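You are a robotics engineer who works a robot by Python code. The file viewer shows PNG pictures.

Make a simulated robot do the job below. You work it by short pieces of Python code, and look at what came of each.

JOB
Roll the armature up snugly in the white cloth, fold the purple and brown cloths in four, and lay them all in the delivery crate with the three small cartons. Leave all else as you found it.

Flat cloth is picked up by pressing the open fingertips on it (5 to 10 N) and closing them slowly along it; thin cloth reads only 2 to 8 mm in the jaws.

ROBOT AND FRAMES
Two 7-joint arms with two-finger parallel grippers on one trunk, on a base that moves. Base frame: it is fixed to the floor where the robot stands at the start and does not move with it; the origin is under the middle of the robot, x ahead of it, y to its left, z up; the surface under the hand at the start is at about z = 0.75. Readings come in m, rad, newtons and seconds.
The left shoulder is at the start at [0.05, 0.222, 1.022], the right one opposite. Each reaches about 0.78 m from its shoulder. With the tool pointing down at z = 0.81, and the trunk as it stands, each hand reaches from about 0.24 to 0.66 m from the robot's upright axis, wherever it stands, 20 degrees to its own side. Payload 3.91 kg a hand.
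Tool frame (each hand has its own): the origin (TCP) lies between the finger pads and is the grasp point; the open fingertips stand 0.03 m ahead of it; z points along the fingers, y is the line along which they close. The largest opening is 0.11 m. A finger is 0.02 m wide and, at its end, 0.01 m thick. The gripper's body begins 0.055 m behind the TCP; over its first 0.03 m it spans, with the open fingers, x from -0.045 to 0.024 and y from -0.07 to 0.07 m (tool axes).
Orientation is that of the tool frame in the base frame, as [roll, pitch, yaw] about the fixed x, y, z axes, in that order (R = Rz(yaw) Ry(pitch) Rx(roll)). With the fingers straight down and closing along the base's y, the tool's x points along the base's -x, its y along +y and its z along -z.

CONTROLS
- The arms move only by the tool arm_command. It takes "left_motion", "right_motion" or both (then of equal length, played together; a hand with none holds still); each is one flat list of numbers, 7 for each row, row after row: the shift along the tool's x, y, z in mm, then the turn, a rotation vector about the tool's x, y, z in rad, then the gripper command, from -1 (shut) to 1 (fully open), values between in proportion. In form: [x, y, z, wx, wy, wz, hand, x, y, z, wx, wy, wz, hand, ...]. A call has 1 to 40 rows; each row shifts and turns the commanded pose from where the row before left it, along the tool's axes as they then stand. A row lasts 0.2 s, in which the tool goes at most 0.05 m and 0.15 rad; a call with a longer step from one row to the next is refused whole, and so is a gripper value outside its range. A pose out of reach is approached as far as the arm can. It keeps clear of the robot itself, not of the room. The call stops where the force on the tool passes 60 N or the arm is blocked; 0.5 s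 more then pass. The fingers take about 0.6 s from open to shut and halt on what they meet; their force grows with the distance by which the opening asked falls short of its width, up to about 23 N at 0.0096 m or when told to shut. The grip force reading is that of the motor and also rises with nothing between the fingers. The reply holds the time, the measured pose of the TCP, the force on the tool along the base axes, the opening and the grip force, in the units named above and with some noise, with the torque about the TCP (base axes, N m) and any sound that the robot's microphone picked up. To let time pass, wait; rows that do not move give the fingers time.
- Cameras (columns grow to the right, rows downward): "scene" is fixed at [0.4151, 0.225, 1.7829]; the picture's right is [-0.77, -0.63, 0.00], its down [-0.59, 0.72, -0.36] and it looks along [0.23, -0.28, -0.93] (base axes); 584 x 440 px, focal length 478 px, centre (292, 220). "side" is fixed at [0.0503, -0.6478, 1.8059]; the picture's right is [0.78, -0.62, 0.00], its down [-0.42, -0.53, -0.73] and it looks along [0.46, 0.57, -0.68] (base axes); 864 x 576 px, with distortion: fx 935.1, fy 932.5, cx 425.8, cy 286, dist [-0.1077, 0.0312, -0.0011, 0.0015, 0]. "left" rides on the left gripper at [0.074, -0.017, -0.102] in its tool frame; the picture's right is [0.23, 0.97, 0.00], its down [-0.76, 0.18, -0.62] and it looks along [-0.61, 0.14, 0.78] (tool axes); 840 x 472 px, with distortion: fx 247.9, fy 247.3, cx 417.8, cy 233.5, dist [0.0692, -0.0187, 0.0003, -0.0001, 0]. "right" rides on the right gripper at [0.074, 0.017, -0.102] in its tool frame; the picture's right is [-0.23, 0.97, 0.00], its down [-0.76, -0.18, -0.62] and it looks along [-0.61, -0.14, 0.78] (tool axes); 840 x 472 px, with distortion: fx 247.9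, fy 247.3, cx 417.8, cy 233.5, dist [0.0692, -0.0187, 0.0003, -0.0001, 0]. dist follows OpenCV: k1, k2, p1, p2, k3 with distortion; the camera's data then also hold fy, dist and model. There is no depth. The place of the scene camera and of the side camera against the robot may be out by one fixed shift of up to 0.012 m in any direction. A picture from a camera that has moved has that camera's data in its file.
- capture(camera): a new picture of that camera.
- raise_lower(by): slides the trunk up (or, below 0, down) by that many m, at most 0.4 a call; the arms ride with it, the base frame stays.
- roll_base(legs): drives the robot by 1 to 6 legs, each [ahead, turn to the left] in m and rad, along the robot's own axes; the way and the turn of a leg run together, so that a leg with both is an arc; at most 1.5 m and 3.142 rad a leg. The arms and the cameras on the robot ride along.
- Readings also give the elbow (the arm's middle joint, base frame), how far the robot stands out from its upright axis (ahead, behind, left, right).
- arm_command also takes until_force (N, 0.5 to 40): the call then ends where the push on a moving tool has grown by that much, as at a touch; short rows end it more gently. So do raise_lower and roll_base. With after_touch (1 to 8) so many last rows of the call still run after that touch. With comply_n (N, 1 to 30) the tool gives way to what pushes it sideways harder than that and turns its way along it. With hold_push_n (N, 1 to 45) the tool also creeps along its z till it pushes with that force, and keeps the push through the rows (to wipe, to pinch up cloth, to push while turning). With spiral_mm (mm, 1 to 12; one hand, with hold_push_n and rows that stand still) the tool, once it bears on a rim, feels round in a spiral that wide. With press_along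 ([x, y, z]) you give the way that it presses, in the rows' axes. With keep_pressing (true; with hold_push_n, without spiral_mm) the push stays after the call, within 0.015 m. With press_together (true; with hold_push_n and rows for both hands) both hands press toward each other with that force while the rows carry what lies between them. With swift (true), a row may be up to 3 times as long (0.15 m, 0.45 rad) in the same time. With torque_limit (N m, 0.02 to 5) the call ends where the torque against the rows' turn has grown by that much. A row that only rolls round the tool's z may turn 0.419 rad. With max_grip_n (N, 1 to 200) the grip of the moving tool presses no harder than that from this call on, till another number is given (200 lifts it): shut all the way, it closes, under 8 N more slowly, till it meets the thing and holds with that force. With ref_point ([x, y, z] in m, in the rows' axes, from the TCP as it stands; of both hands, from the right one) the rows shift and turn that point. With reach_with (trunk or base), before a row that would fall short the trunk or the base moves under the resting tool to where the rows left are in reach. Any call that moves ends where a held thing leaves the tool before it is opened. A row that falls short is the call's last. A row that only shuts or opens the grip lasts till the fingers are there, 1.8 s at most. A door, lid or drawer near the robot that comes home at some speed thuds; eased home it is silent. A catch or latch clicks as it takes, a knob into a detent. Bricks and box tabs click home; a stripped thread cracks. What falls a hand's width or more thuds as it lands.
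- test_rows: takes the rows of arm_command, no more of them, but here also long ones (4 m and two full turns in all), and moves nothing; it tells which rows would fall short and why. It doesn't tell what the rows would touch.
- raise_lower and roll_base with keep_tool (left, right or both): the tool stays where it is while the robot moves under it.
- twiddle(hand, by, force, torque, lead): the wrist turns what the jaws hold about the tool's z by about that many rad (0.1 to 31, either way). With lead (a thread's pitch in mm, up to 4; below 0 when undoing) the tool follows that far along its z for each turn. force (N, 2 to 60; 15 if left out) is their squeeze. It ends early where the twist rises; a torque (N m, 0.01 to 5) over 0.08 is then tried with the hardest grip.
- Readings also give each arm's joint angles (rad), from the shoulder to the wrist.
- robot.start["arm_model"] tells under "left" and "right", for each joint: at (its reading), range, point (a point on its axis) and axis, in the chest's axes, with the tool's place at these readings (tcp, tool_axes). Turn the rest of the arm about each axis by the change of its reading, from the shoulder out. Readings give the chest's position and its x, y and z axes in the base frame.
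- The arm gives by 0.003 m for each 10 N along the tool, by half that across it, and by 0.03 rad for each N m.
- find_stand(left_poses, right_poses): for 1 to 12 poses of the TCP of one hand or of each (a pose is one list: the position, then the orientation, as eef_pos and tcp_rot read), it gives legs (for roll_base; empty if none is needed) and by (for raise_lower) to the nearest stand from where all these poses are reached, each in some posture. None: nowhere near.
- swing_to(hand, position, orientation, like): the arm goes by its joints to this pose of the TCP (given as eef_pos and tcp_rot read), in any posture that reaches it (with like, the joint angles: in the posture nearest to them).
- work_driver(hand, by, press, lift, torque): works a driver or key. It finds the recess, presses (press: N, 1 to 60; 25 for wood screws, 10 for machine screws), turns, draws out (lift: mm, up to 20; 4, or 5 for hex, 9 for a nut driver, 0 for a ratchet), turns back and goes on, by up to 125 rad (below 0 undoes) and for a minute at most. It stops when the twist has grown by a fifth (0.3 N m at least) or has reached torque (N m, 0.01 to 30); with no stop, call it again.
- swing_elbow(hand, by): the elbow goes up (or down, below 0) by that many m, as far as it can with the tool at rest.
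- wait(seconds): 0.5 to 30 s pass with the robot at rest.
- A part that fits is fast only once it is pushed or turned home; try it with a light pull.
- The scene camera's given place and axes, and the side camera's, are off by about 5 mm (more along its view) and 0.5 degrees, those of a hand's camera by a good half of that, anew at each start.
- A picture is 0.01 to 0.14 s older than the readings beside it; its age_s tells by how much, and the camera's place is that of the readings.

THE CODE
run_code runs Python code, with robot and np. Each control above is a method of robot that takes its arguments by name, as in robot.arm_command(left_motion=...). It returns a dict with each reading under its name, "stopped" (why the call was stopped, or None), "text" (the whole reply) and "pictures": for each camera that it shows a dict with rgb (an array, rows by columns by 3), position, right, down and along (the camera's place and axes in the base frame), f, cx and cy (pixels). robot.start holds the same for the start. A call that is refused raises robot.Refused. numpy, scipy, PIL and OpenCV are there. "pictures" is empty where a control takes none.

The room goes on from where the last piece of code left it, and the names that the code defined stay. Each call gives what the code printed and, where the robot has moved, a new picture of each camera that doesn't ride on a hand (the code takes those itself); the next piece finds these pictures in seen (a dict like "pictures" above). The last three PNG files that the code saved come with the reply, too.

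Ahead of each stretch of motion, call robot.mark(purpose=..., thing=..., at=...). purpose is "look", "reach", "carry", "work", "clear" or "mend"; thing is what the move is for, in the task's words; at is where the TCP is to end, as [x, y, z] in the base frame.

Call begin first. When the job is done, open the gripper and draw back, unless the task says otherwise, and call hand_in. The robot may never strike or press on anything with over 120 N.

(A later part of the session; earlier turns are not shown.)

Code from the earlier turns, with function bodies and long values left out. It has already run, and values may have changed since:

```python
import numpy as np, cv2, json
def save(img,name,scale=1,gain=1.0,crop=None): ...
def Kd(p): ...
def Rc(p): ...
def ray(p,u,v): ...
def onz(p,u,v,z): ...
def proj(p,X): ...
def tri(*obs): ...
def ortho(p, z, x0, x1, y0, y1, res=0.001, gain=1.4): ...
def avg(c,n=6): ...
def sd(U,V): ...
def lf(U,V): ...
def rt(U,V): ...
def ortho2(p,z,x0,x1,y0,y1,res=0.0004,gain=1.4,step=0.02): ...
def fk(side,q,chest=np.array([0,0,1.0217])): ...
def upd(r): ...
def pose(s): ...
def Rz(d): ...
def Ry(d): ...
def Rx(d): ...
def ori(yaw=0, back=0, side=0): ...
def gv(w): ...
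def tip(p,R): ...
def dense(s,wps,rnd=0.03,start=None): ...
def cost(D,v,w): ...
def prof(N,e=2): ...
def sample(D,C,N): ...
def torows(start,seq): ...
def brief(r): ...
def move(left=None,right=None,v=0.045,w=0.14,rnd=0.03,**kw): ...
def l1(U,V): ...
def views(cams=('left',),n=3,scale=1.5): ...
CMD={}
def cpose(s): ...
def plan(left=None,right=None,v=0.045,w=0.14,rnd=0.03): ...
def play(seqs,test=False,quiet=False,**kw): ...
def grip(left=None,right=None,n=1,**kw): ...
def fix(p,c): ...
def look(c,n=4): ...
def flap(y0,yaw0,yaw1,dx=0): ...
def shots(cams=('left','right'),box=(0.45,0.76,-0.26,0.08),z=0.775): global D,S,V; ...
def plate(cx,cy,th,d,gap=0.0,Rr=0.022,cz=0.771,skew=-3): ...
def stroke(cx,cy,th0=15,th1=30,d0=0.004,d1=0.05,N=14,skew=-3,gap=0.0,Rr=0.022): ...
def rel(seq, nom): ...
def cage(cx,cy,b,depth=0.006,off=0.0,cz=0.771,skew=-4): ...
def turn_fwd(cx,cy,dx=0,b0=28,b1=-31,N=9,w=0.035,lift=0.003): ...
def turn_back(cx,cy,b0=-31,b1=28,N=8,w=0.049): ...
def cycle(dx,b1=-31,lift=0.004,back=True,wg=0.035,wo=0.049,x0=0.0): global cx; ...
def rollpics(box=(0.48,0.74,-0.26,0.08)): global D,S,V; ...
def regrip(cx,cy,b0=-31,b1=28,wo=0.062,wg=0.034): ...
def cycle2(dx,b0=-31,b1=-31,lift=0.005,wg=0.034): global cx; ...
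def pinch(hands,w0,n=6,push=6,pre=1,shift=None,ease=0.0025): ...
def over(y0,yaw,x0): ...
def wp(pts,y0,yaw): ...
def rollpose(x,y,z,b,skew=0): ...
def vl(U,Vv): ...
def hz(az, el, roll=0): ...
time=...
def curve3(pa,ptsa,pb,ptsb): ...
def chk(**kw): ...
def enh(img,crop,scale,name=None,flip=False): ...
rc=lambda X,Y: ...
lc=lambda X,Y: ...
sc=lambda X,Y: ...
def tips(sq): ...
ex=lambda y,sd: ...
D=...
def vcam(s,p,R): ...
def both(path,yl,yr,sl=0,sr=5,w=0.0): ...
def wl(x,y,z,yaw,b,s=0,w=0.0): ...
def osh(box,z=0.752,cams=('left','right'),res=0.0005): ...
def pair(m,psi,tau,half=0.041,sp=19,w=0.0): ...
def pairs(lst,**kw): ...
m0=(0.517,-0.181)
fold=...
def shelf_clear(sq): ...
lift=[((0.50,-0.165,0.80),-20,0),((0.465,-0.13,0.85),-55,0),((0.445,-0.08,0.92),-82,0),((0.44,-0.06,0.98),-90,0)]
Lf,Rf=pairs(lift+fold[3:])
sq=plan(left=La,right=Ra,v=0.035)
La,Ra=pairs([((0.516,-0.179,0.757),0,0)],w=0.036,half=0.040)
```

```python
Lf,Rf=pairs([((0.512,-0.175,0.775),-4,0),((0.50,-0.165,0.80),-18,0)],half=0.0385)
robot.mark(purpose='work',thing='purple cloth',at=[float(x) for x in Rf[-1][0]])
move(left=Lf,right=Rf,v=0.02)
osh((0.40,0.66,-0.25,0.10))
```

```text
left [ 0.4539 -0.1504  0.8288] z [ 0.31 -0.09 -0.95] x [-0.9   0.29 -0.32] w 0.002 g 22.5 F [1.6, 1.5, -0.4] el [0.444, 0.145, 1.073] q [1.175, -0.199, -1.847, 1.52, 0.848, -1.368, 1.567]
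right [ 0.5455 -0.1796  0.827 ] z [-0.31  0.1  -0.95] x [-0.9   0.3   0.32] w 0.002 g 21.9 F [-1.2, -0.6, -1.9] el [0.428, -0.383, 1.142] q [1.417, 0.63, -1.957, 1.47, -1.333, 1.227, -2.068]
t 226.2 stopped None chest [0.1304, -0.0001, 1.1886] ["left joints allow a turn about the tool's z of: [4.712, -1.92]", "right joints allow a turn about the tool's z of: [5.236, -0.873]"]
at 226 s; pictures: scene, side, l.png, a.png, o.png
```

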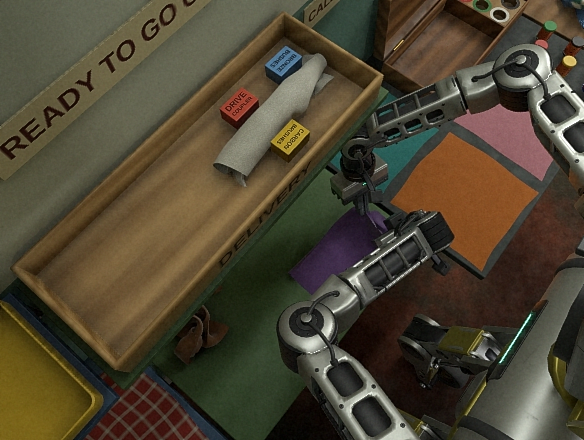

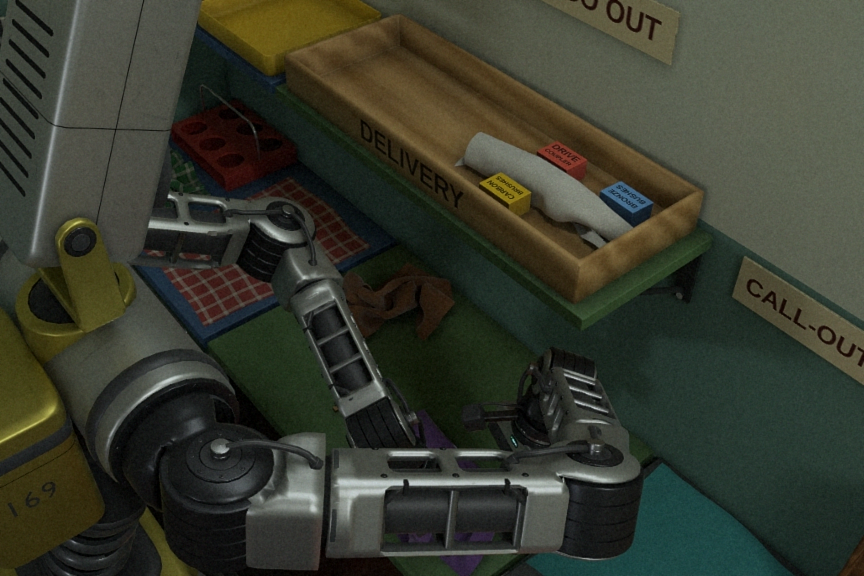

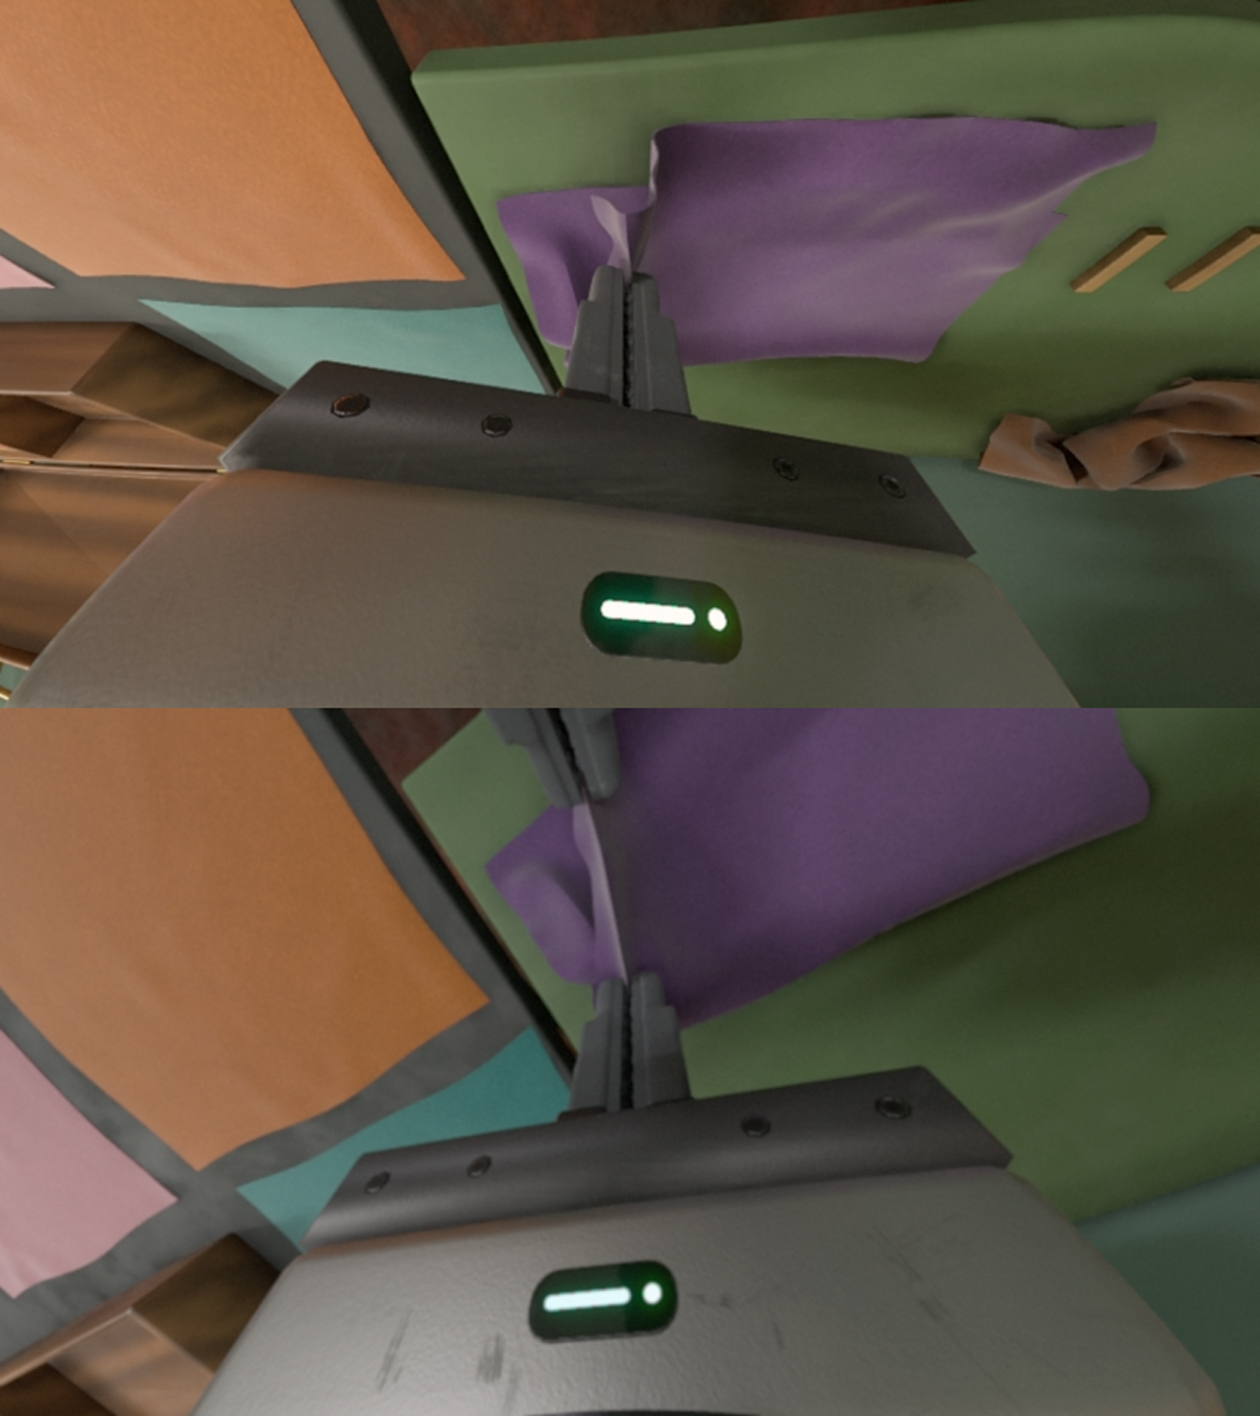

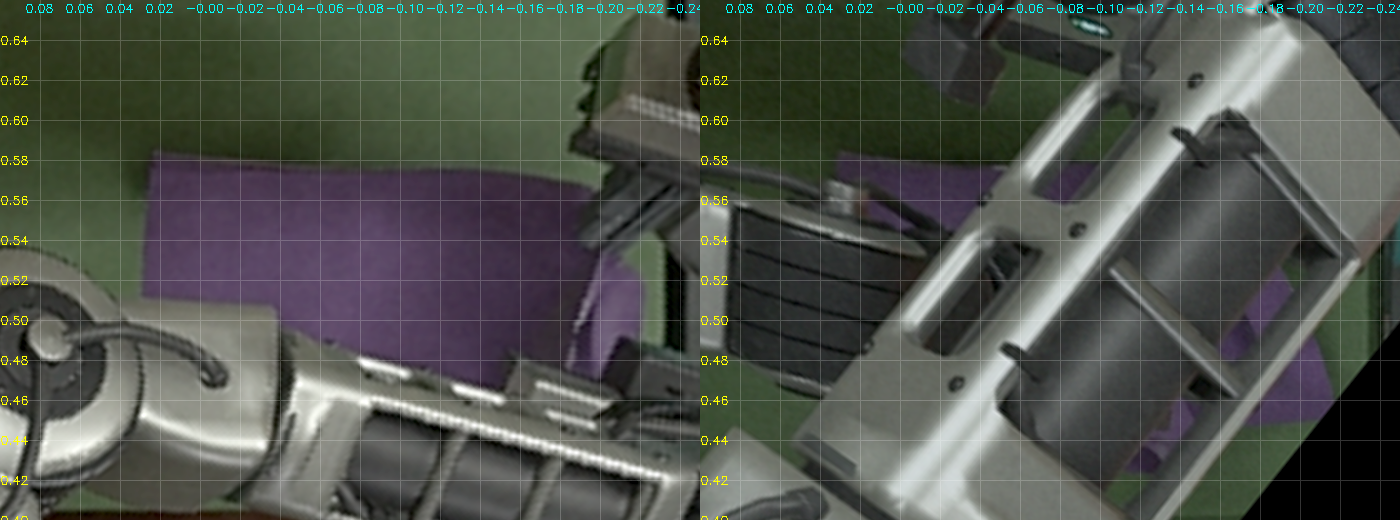

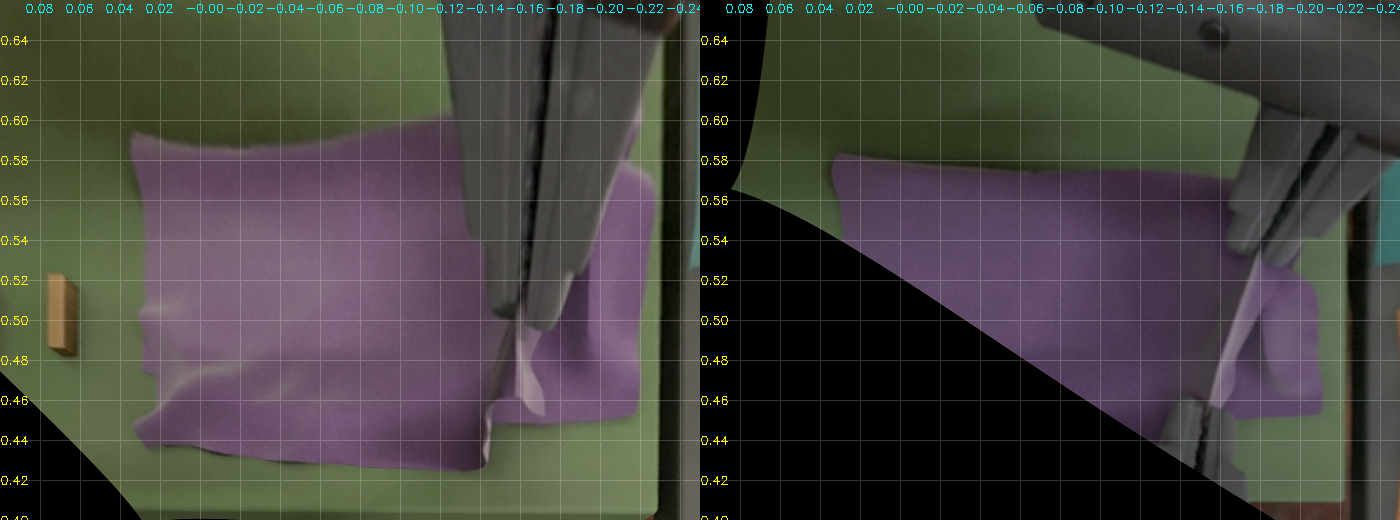

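```python
Lf,Rf=pairs([((0.514,-0.181,0.775),-2,0),((0.519,-0.181,0.759),0,0)],half=0.0385)
robot.mark(purpose='mend',thing='purple cloth',at=[float(x) for x in Lf[-1][0]])
move(left=Lf,right=Rf,v=0.02,quiet=True)
play({'left':[wl(0.4805,-0.183,0.761,0,19,0,0.012),wl(0.479,-0.192,0.765,0,19,0,0.034),wl(0.477,-0.200,0.766,0,19,0,0.044),wl(0.476,-0.201,0.764,0,19,0,0.044)]})
osh((0.42,0.60,-0.25,-0.10),res=0.00025)
```

```text
left [ 0.4704 -0.1835  0.789 ] z [ 0.32  0.01 -0.95] x [-0.95  0.   -0.32] w 0.0339 g 0.1 F [0.2, 0.8, -3.0] el [0.41, 0.092, 1.05] q [1.047, -0.386, -1.857, 1.129, 0.819, -1.356, 1.719]
right [ 0.5666 -0.1812  0.7858] z [-0.32 -0.   -0.95] x [-0.95  0.01  0.32] w 0.002 g 22.8 F [-1.7, -1.6, -0.9] el [0.443, -0.343, 1.116] q [1.328, 0.48, -1.963, 1.227, -1.375, 1.269, -2.431]
t 228.2 stopped None chest [0.1304, -0.0001, 1.1888] ["left hand out of reach, approached as far as the arm can: row 2 (row 2: the arm would meet the robot's body; short by 0.01 m and 0.0 rad)", "left joints allow a turn about the tool's z of: [0.175, -0.524]"]
at 228 s; pictures: scene, side, l.png, a.png, o.png
```

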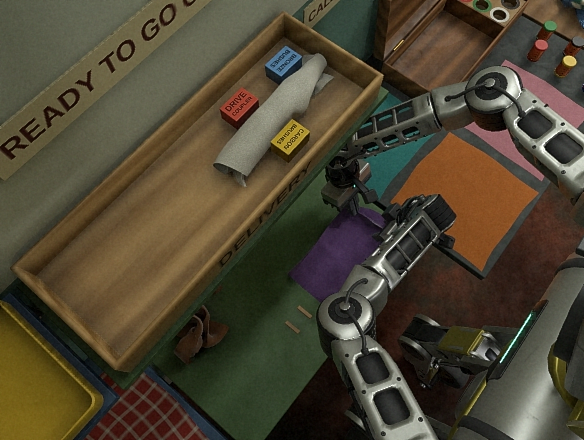

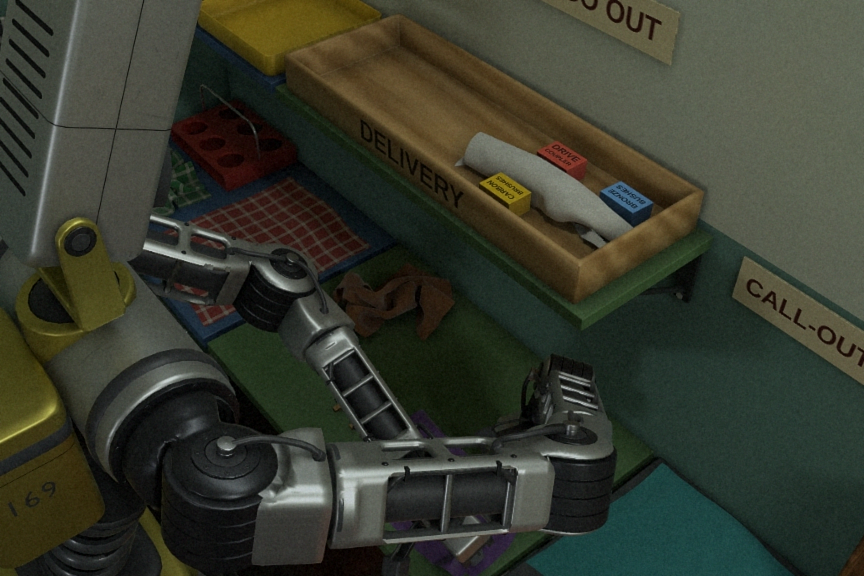

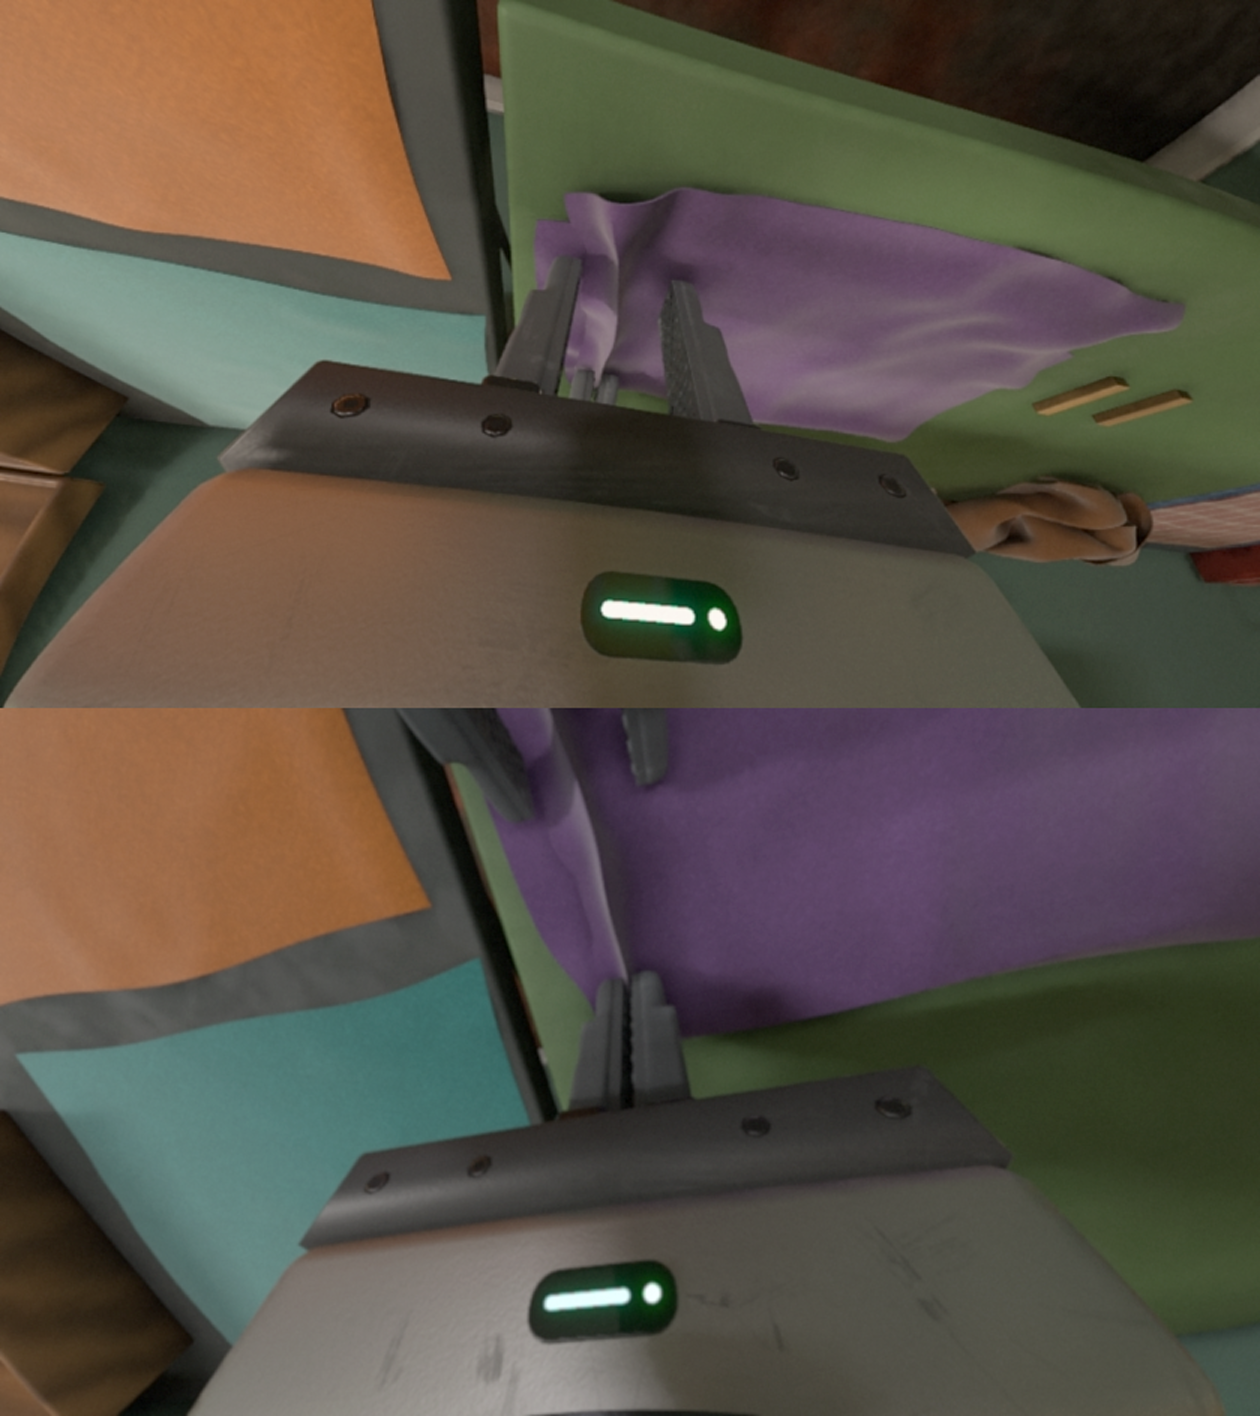

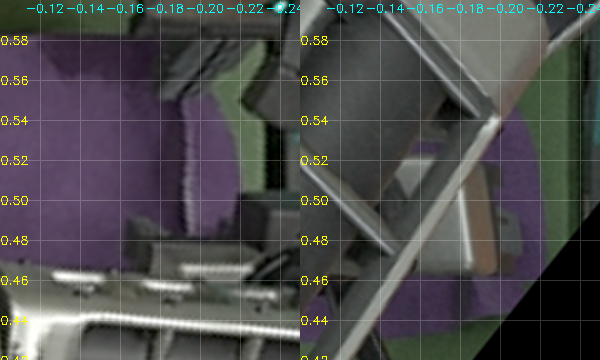

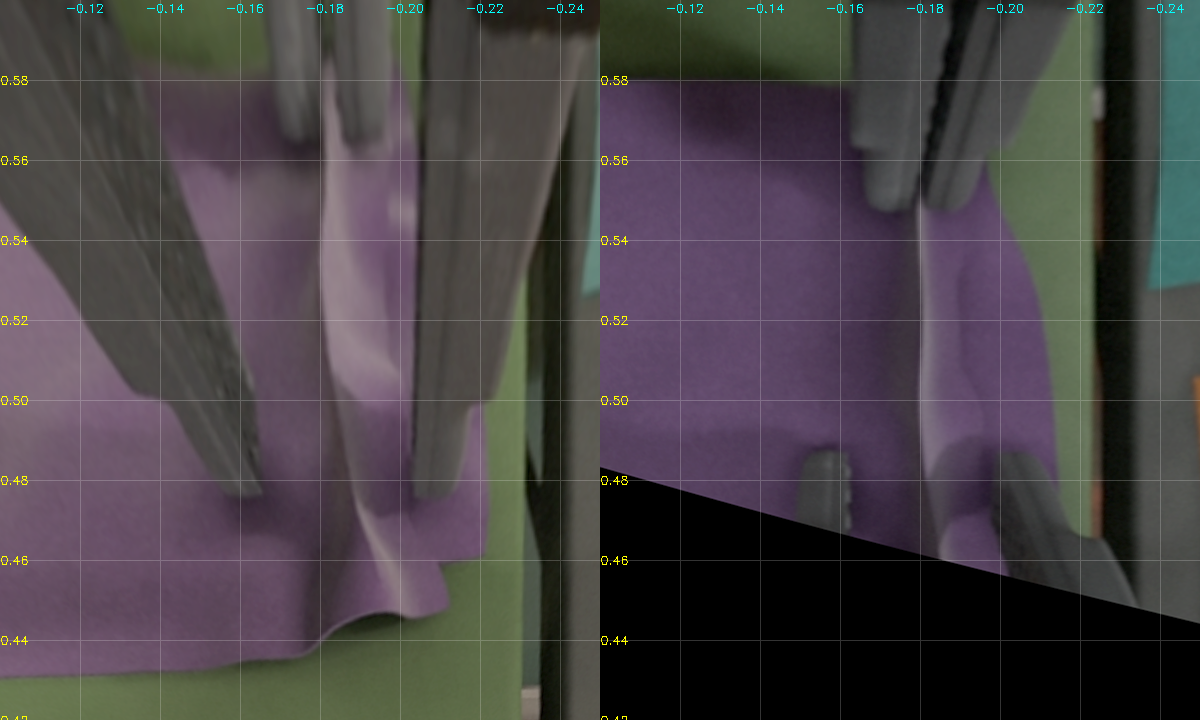

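```python
CMD.pop('left',None)
pr,Rr_=pose('right');tr=pr+0.03*Rr_[:,2];print(tr)
for bl,br,y in[(19,-19,-0.19),(14,-24,-0.195),(14,-24,-0.2),(10,-27,-0.2),(10,-24,-0.2),(6,-30,-0.2),(14,-19,-0.2)]:
    print(bl,br,y,chk(left=[wl(0.476,y,0.764,0,bl,0,0.044)],right=[wl(tr[0],tr[1],tr[2]+0.001,0,br,0,0.0)])[:150])
```

```text
[ 0.55687737 -0.1812948   0.75741935]
19 -19 -0.19 1 rows: left hand would fall short: row 1 (row 1: the arm would meet the robot's body; short by 0.008 m and 0.0 rad; the last pose is in reach with th
14 -24 -0.195 1 rows: left hand would fall short: row 1 (row 1: the arm would meet the robot's body; short by 0.012 m and 0.087 rad; the last pose is in reach with 
14 -24 -0.2 1 rows: left hand would fall short: row 1 (row 1: the arm would meet the robot's body; short by 0.017 m and 0.087 rad; the last pose is in reach with 
10 -27 -0.2 3 rows: left hand would fall short: row 1, 2, 3 (row 1: the arm would meet the robot's body; short by 0.004 m and 0.035 rad; the last pose is in reach
10 -24 -0.2 3 rows: left hand would fall short: row 1, 2, 3 (row 1: the arm would meet the robot's body; short by 0.004 m and 0.035 rad; the last pose is in reach
6 -30 -0.2 3 rows: left hand would fall short: row 1, 2, 3 (row 1: the arm would meet the robot's body; short by 0.004 m and 0.052 rad; the last pose is in reach
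14 -19 -0.2 1 rows: left hand would fall short: row 1 (row 1: the arm would meet the robot's body; short by 0.017 m and 0.087 rad; the last pose is in reach with
at 228 s; pictures: scene, side
```

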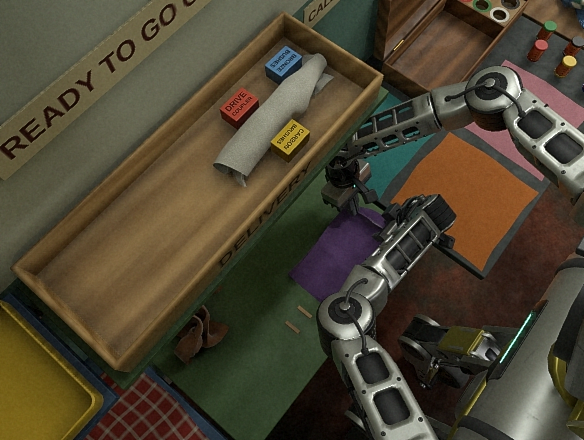

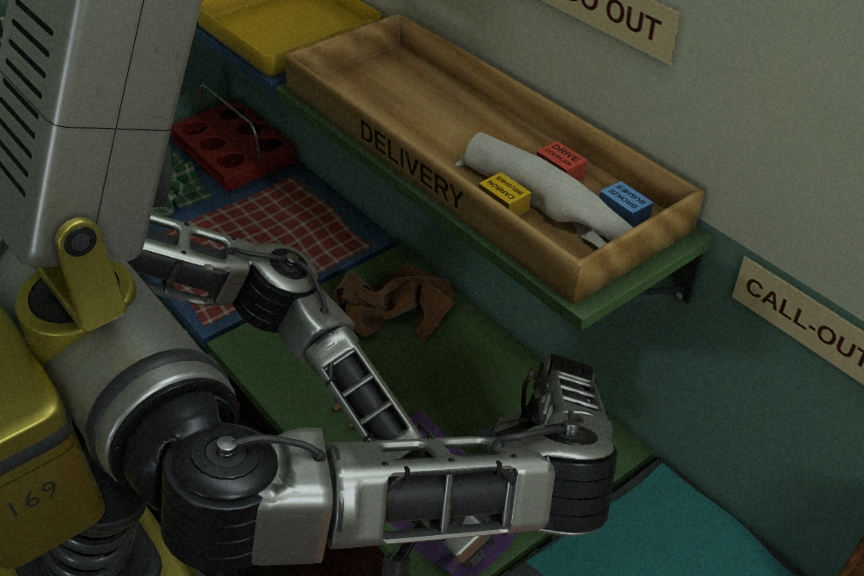

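```python
CMD.pop('left',None)
sq={'left':[wl(0.480,-0.182,0.762,0,19,0,0.055),wl(0.479,-0.182,0.760,0,19,0,0.055),wl(0.479,-0.182,0.7565,0,19,0,0.055)]}
t=play(sq,test=True)
if 'every row' in t['text']:
    robot.mark(purpose='mend',thing='purple cloth',at=[0.469,-0.165,0.784])
    play(sq)
    pinch(('left',),0.055,n=8,shift={'left':[0,0.018,0]})
    osh((0.42,0.60,-0.25,-0.10),res=0.00025)
```

```text
3 rows: every row is in reach
left [ 0.469  -0.1812  0.7852] z [ 0.33  0.   -0.94] x [-0.94 -0.   -0.33] w 0.0548 g 0.1 F [-1.7, -0.3, -2.3] el [0.41, 0.095, 1.048] q [1.04, -0.377, -1.864, 1.143, 0.803, -1.349, 1.733]
right [ 0.5667 -0.1813  0.7859] z [-0.32 -0.   -0.95] x [-0.95  0.01  0.32] w 0.002 g 21.2 F [-1.7, -1.6, -0.9] el [0.443, -0.343, 1.116] q [1.328, 0.48, -1.963, 1.227, -1.375, 1.269, -2.431]
t 229.2 stopped None chest [0.1304, 0.0, 1.1888] ["left joints allow a turn about the tool's z of: [0.524, -1.571]"]
left [ 0.4705 -0.1645  0.7835] z [ 0.33 -0.01 -0.94] x [-0.94 -0.   -0.33] w 0.0078 g 3.0 F [-1.7, -2.1, 6.5] el [0.418, 0.113, 1.045] q [1.047, -0.309, -1.864, 1.23, 0.78, -1.353, 1.756]
right [ 0.5664 -0.1812  0.7859] z [-0.32 -0.   -0.95] x [-0.95  0.01  0.32] w 0.002 g 22.3 F [-2.3, -1.5, -0.8] el [0.443, -0.343, 1.116] q [1.328, 0.48, -1.963, 1.225, -1.374, 1.269, -2.431]
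t 231.6 stopped None chest [0.1301, 0.0001, 1.1888] ["left joints allow a turn about the tool's z of: [4.887, -1.571]"]
left [ 0.4714 -0.1634  0.7838] z [ 0.33 -0.   -0.94] x [-0.94  0.   -0.33] w 0.0029 g 18.7 F [-1.9, -0.6, 1.3] el [0.418, 0.113, 1.045] q [1.049, -0.309, -1.862, 1.227, 0.787, -1.358, 1.747]
right [ 0.5663 -0.1811  0.7859] z [-0.32 -0.   -0.95] x [-0.95  0.01  0.32] w 0.002 g 21.9 F [-2.6, -1.2, -0.9] el [0.443, -0.343, 1.116] q [1.328, 0.48, -1.963, 1.227, -1.374, 1.271, -2.431]
t 232.3 stopped None chest [0.1302, 0.0, 1.1888] ["left joints allow a turn about the tool's z of: [4.887, -1.571]"]
at 233 s; pictures: scene, side, l.png, a.png, o.png
```

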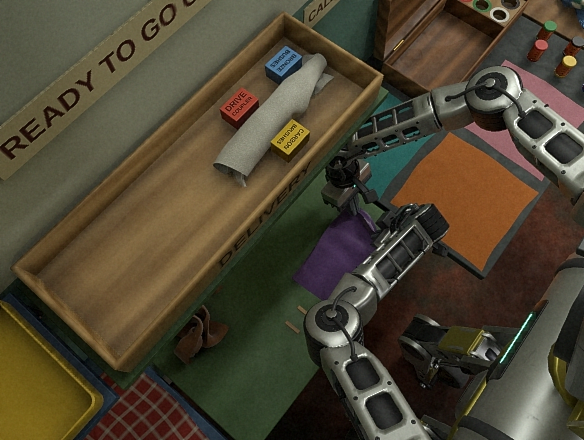

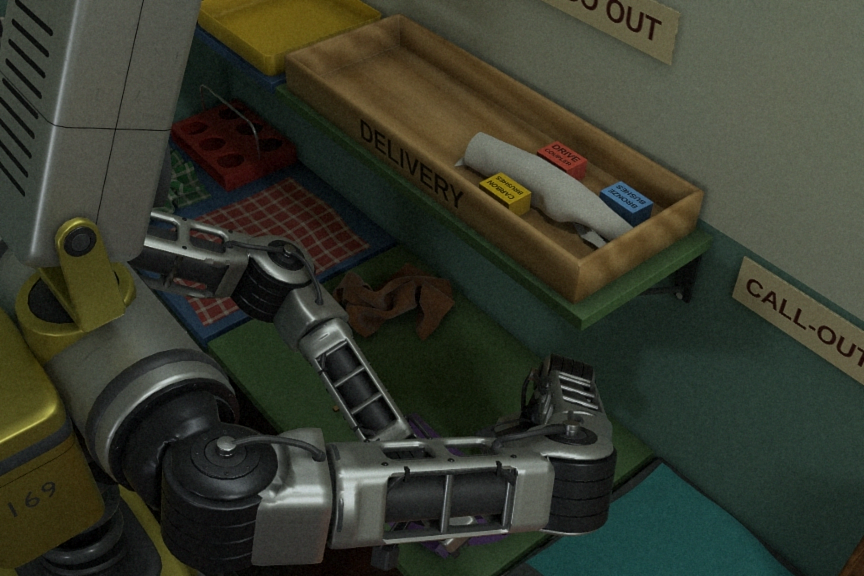

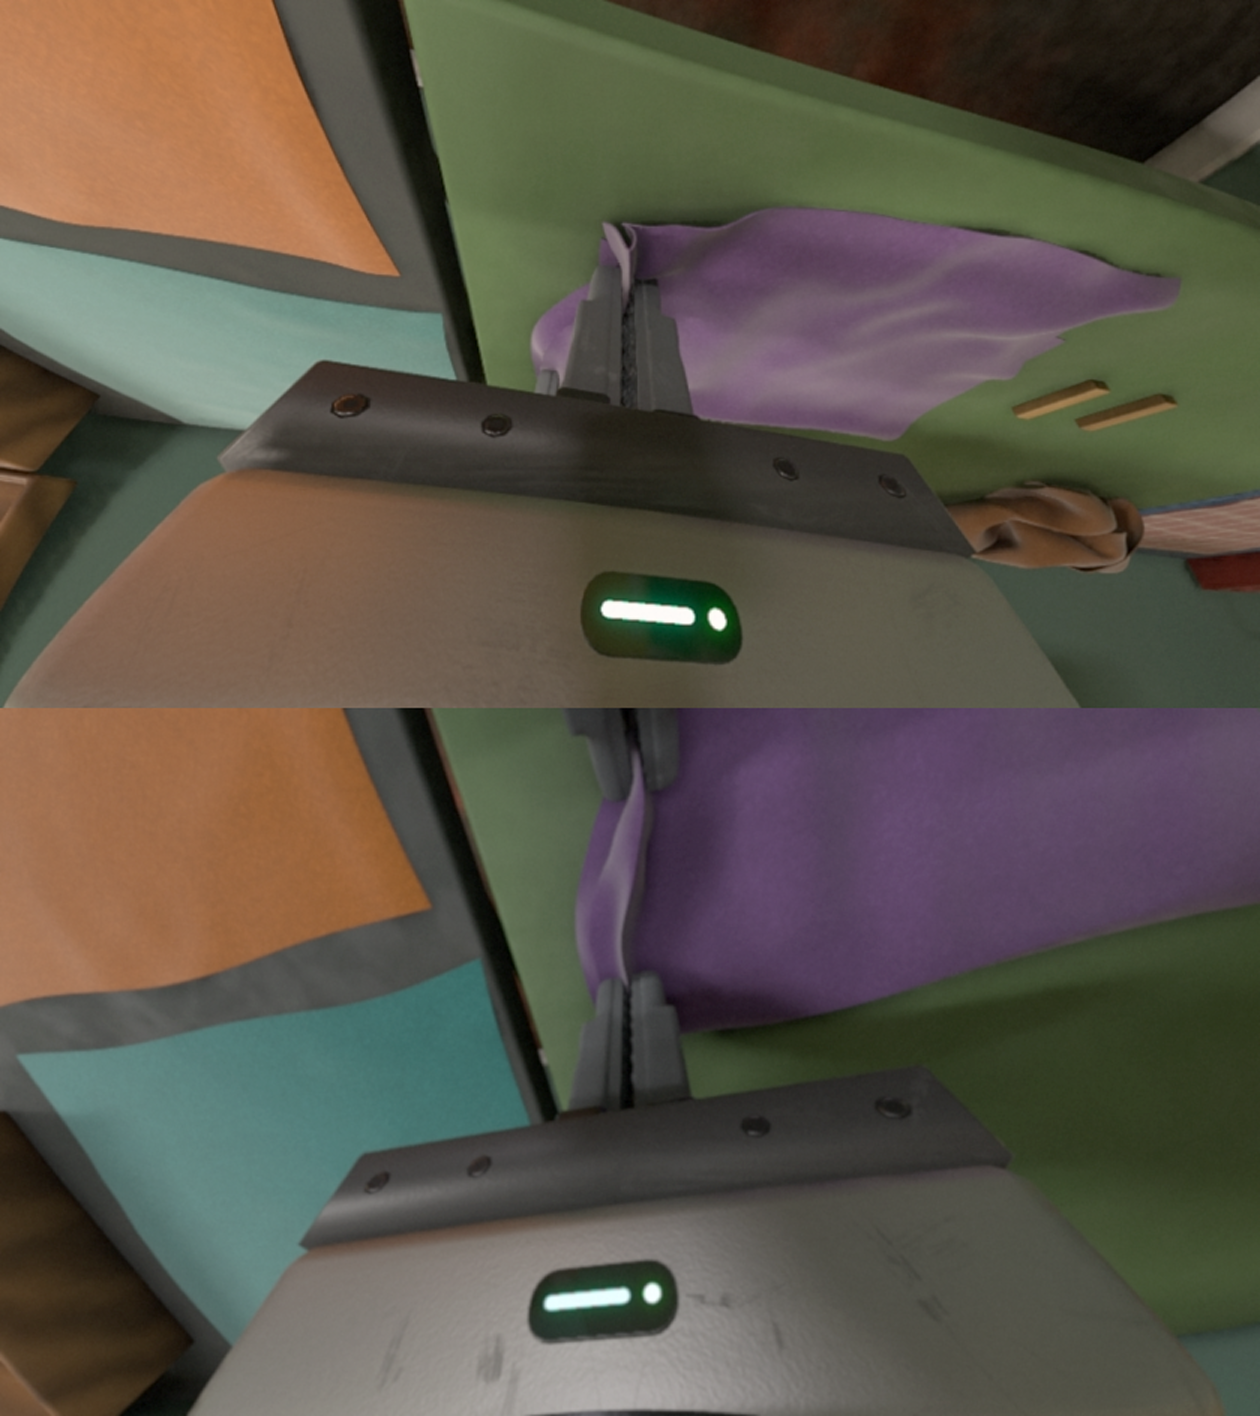

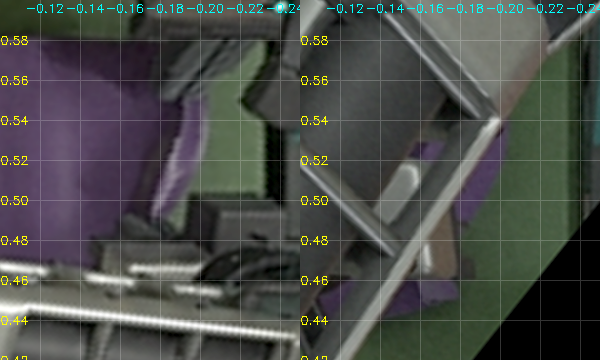

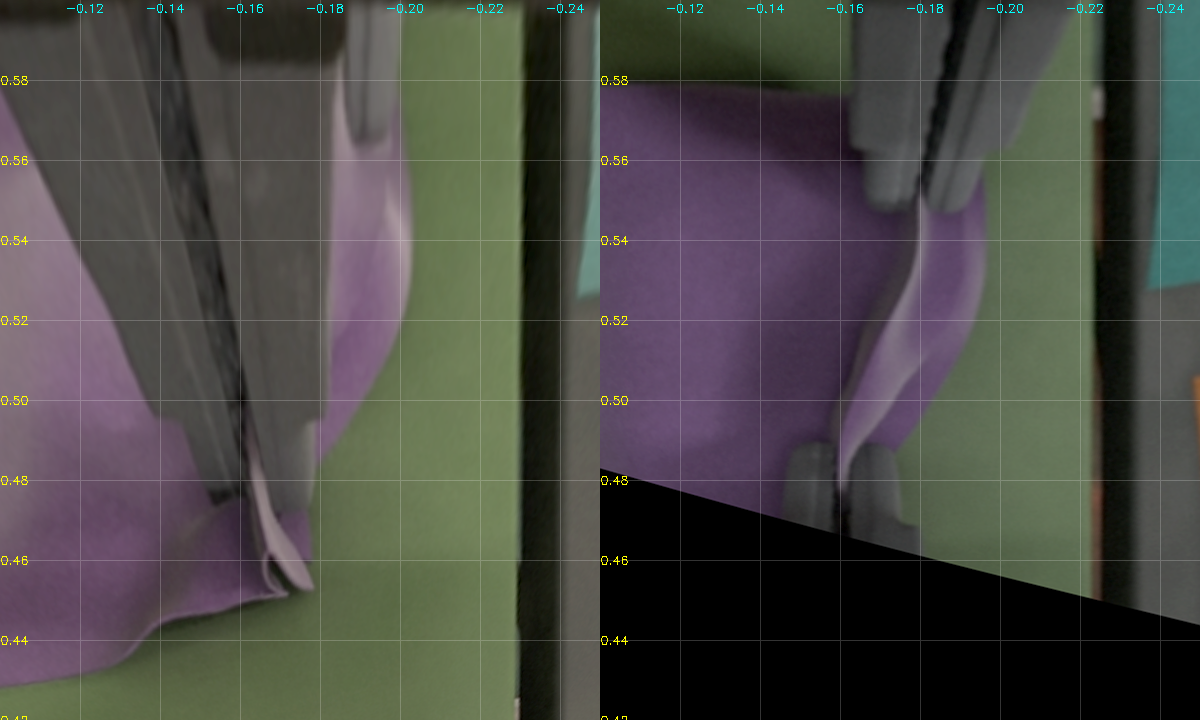

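```python
def pair(m,psi,tau,half=0.0385,sp=19,w=0.0,dl=(0,0,0)):
    M=Rz(psi)@Rx(tau);out=[]
    for sg in(-1,1):
        R=M@ori(0,-sg*sp);out.append((tip(np.array(m)+M@np.array([sg*half,0,0])+(Rz(psi)@np.array(dl) if sg<0 else 0),R),R,w))
    return out
P=[pair((0.514,-0.177,0.777),-4,0,dl=(0,0.017,-0.003)),pair((0.50,-0.165,0.805),-18,0,dl=(0,0.013,-0.01))]
robot.mark(purpose='work',thing='purple cloth',at=[float(x) for x in P[-1][1][0]])
move(left=[p[0] for p in P],right=[p[1] for p in P],v=0.02)
osh((0.40,0.66,-0.25,0.10))
```

```text
left [ 0.4569 -0.1374  0.8226] z [ 0.31 -0.1  -0.95] x [-0.9   0.29 -0.33] w 0.0029 g 18.7 F [-1.8, -1.2, -2.9] el [0.445, 0.159, 1.067] q [1.159, -0.15, -1.848, 1.557, 0.819, -1.356, 1.567]
right [ 0.5457 -0.1802  0.8322] z [-0.31  0.1  -0.95] x [-0.9   0.29  0.32] w 0.002 g 22.1 F [-1.8, 0.1, -0.9] el [0.426, -0.385, 1.143] q [1.415, 0.639, -1.936, 1.48, -1.344, 1.246, -2.065]
t 234.6 stopped None chest [0.1303, 0.0001, 1.1888] ["left joints allow a turn about the tool's z of: [4.887, -1.92]", "right joints allow a turn about the tool's z of: [5.236, -0.873]"]
at 235 s; pictures: scene, side, l.png, a.png, o.png
```

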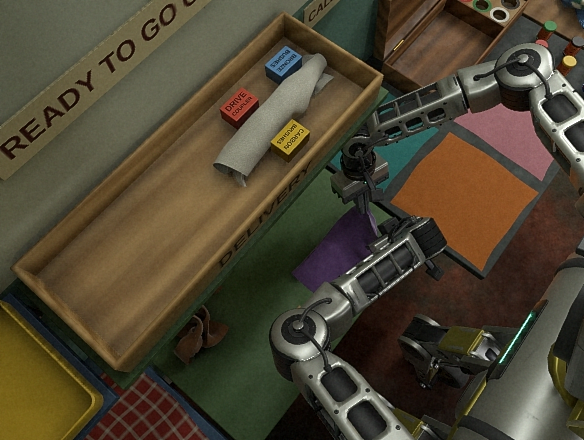

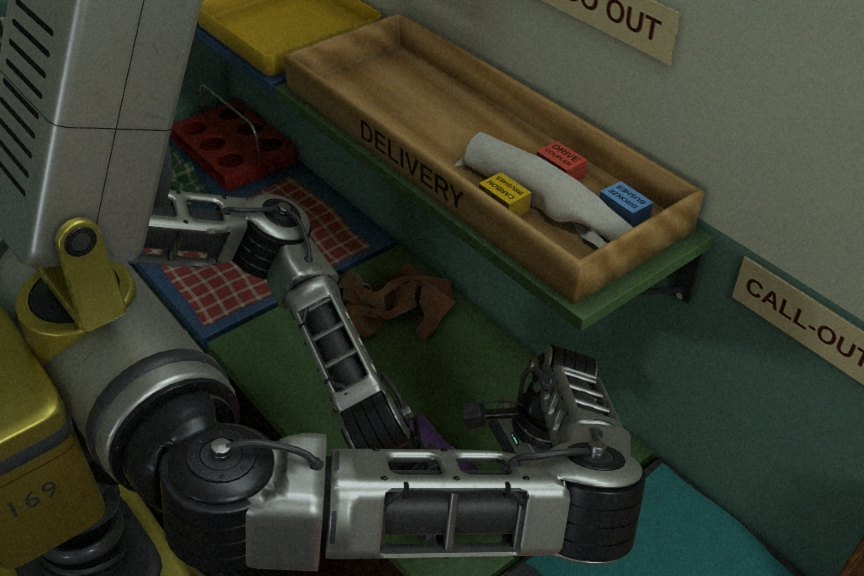

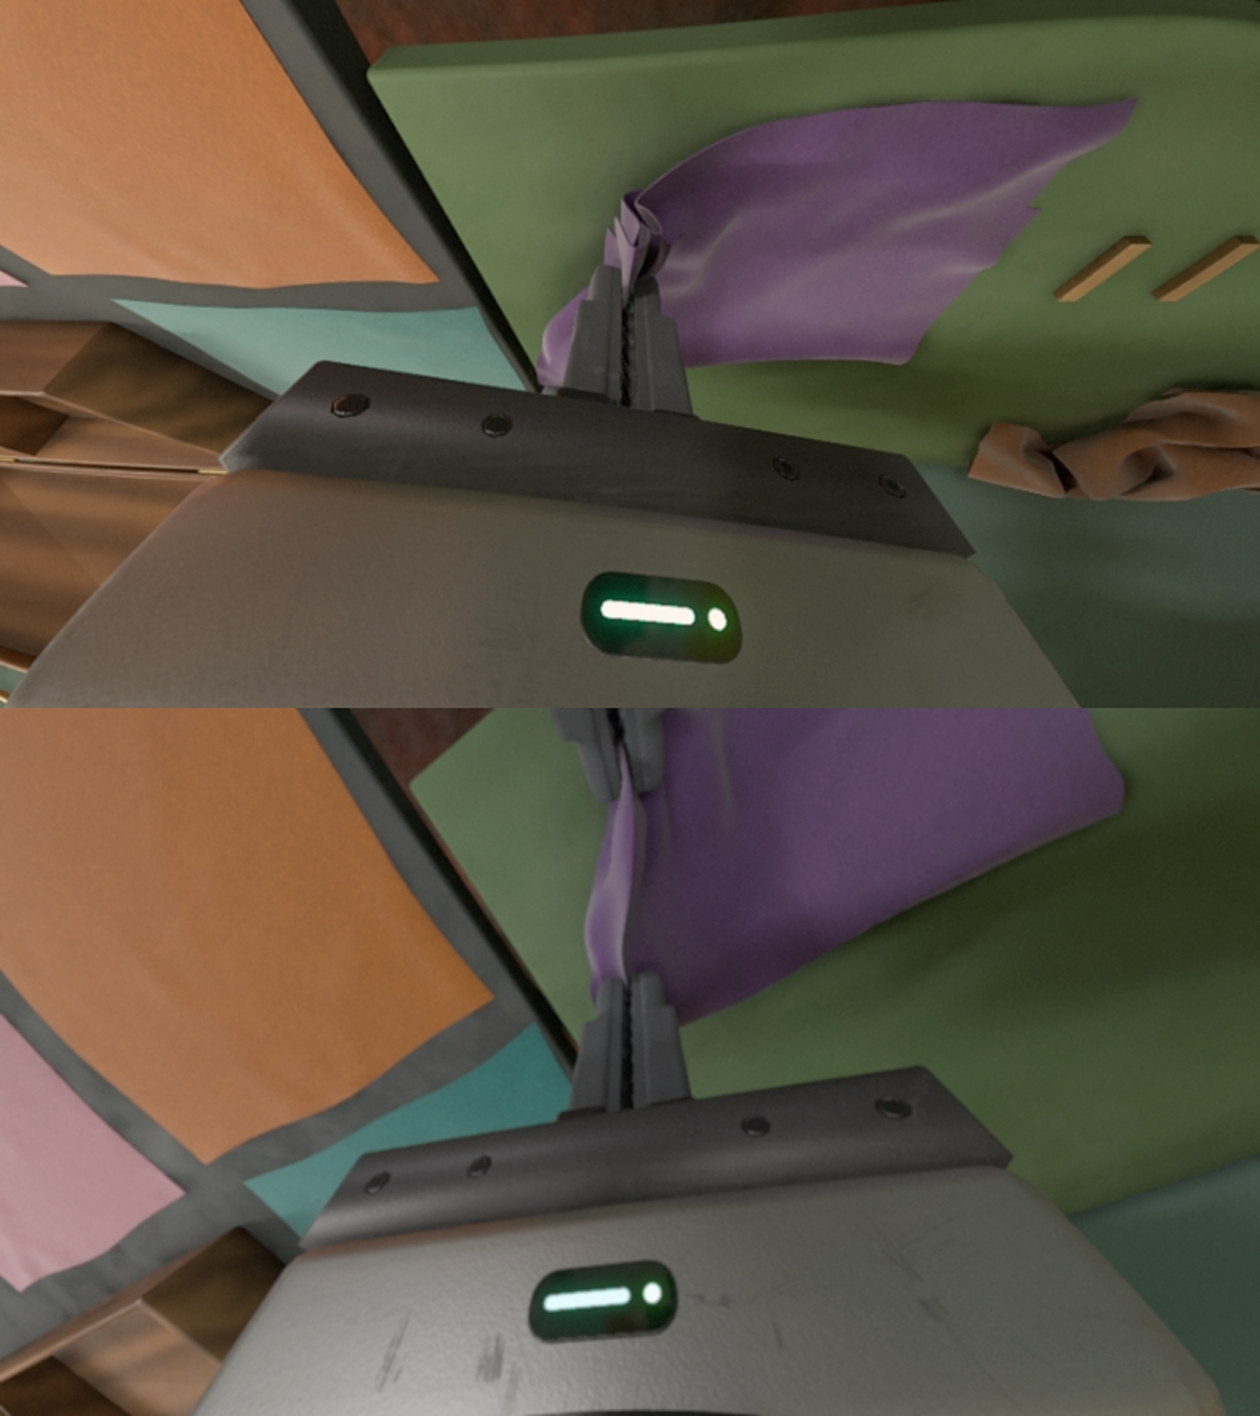

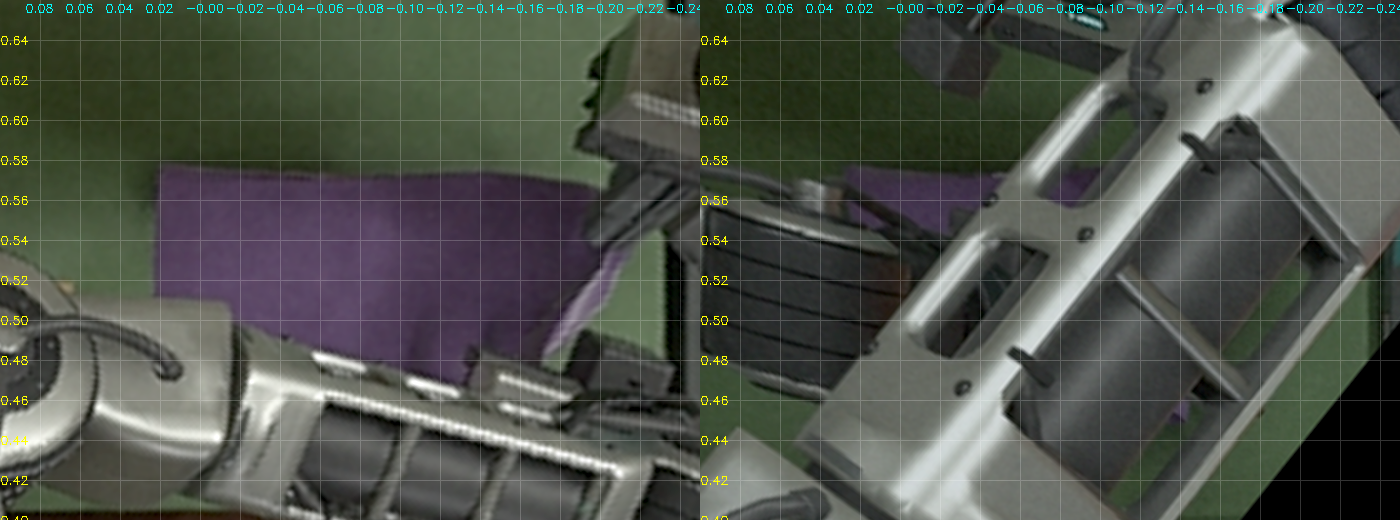

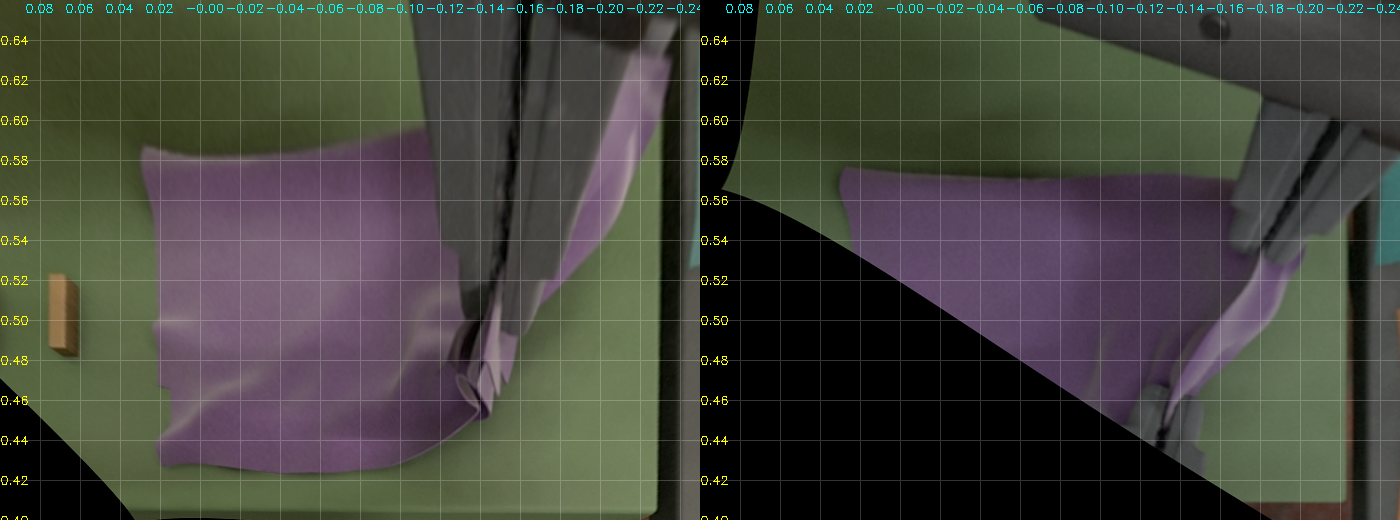

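```python
P=[pair((0.462,-0.13,0.85),-57,0,dl=(0,0.006,-0.014)),pair((0.443,-0.08,0.92),-84,0,dl=(0,0,-0.016)),pair((0.44,-0.06,0.99),-90,0,dl=(0,0,-0.016))]
sq=plan(left=[p[0] for p in P],right=[p[1] for p in P],v=0.03,w=0.12)
print(shelf_clear(sq));t=play(sq,test=True)
if 'every row' in t['text']:
    robot.mark(purpose='work',thing='purple cloth',at=[float(x) for x in P[-1][1][0]])
    play(sq)
    time.sleep(1)
    shots(box=(0.36,0.66,-0.25,0.10))
    save(D['rgb'],'s.png',3,1.6,crop=(260,260,600,576))
```

```text
{'left': np.float64(0.064), 'right': np.float64(0.025)}
14 rows: every row is in reach
left [ 0.4378 -0.0114  1.0021] z [-0.   -0.32 -0.95] x [-0.    0.95 -0.32] w 0.0029 g 18.4 F [-0.1, -0.2, -1.9] el [0.454, 0.335, 1.225] q [1.723, 0.454, -1.733, 2.166, 1.588, -1.089, 0.143]
right [ 0.4398 -0.1071  1.0172] z [-0.    0.32 -0.95] x [0.   0.95 0.32] w 0.002 g 22.0 F [-0.8, -0.1, -2.5] el [0.372, -0.447, 1.232] q [1.827, 0.916, -1.803, 2.34, -1.415, 1.121, -0.188]
t 238.0 stopped None chest [0.1303, -0.0, 1.1863] ["left joints allow a turn about the tool's z of: [3.142, -2.793]", "right joints allow a turn about the tool's z of: [3.142, -2.793]"]
at 240 s; pictures: scene, side, l.png, a.png, s.png
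```

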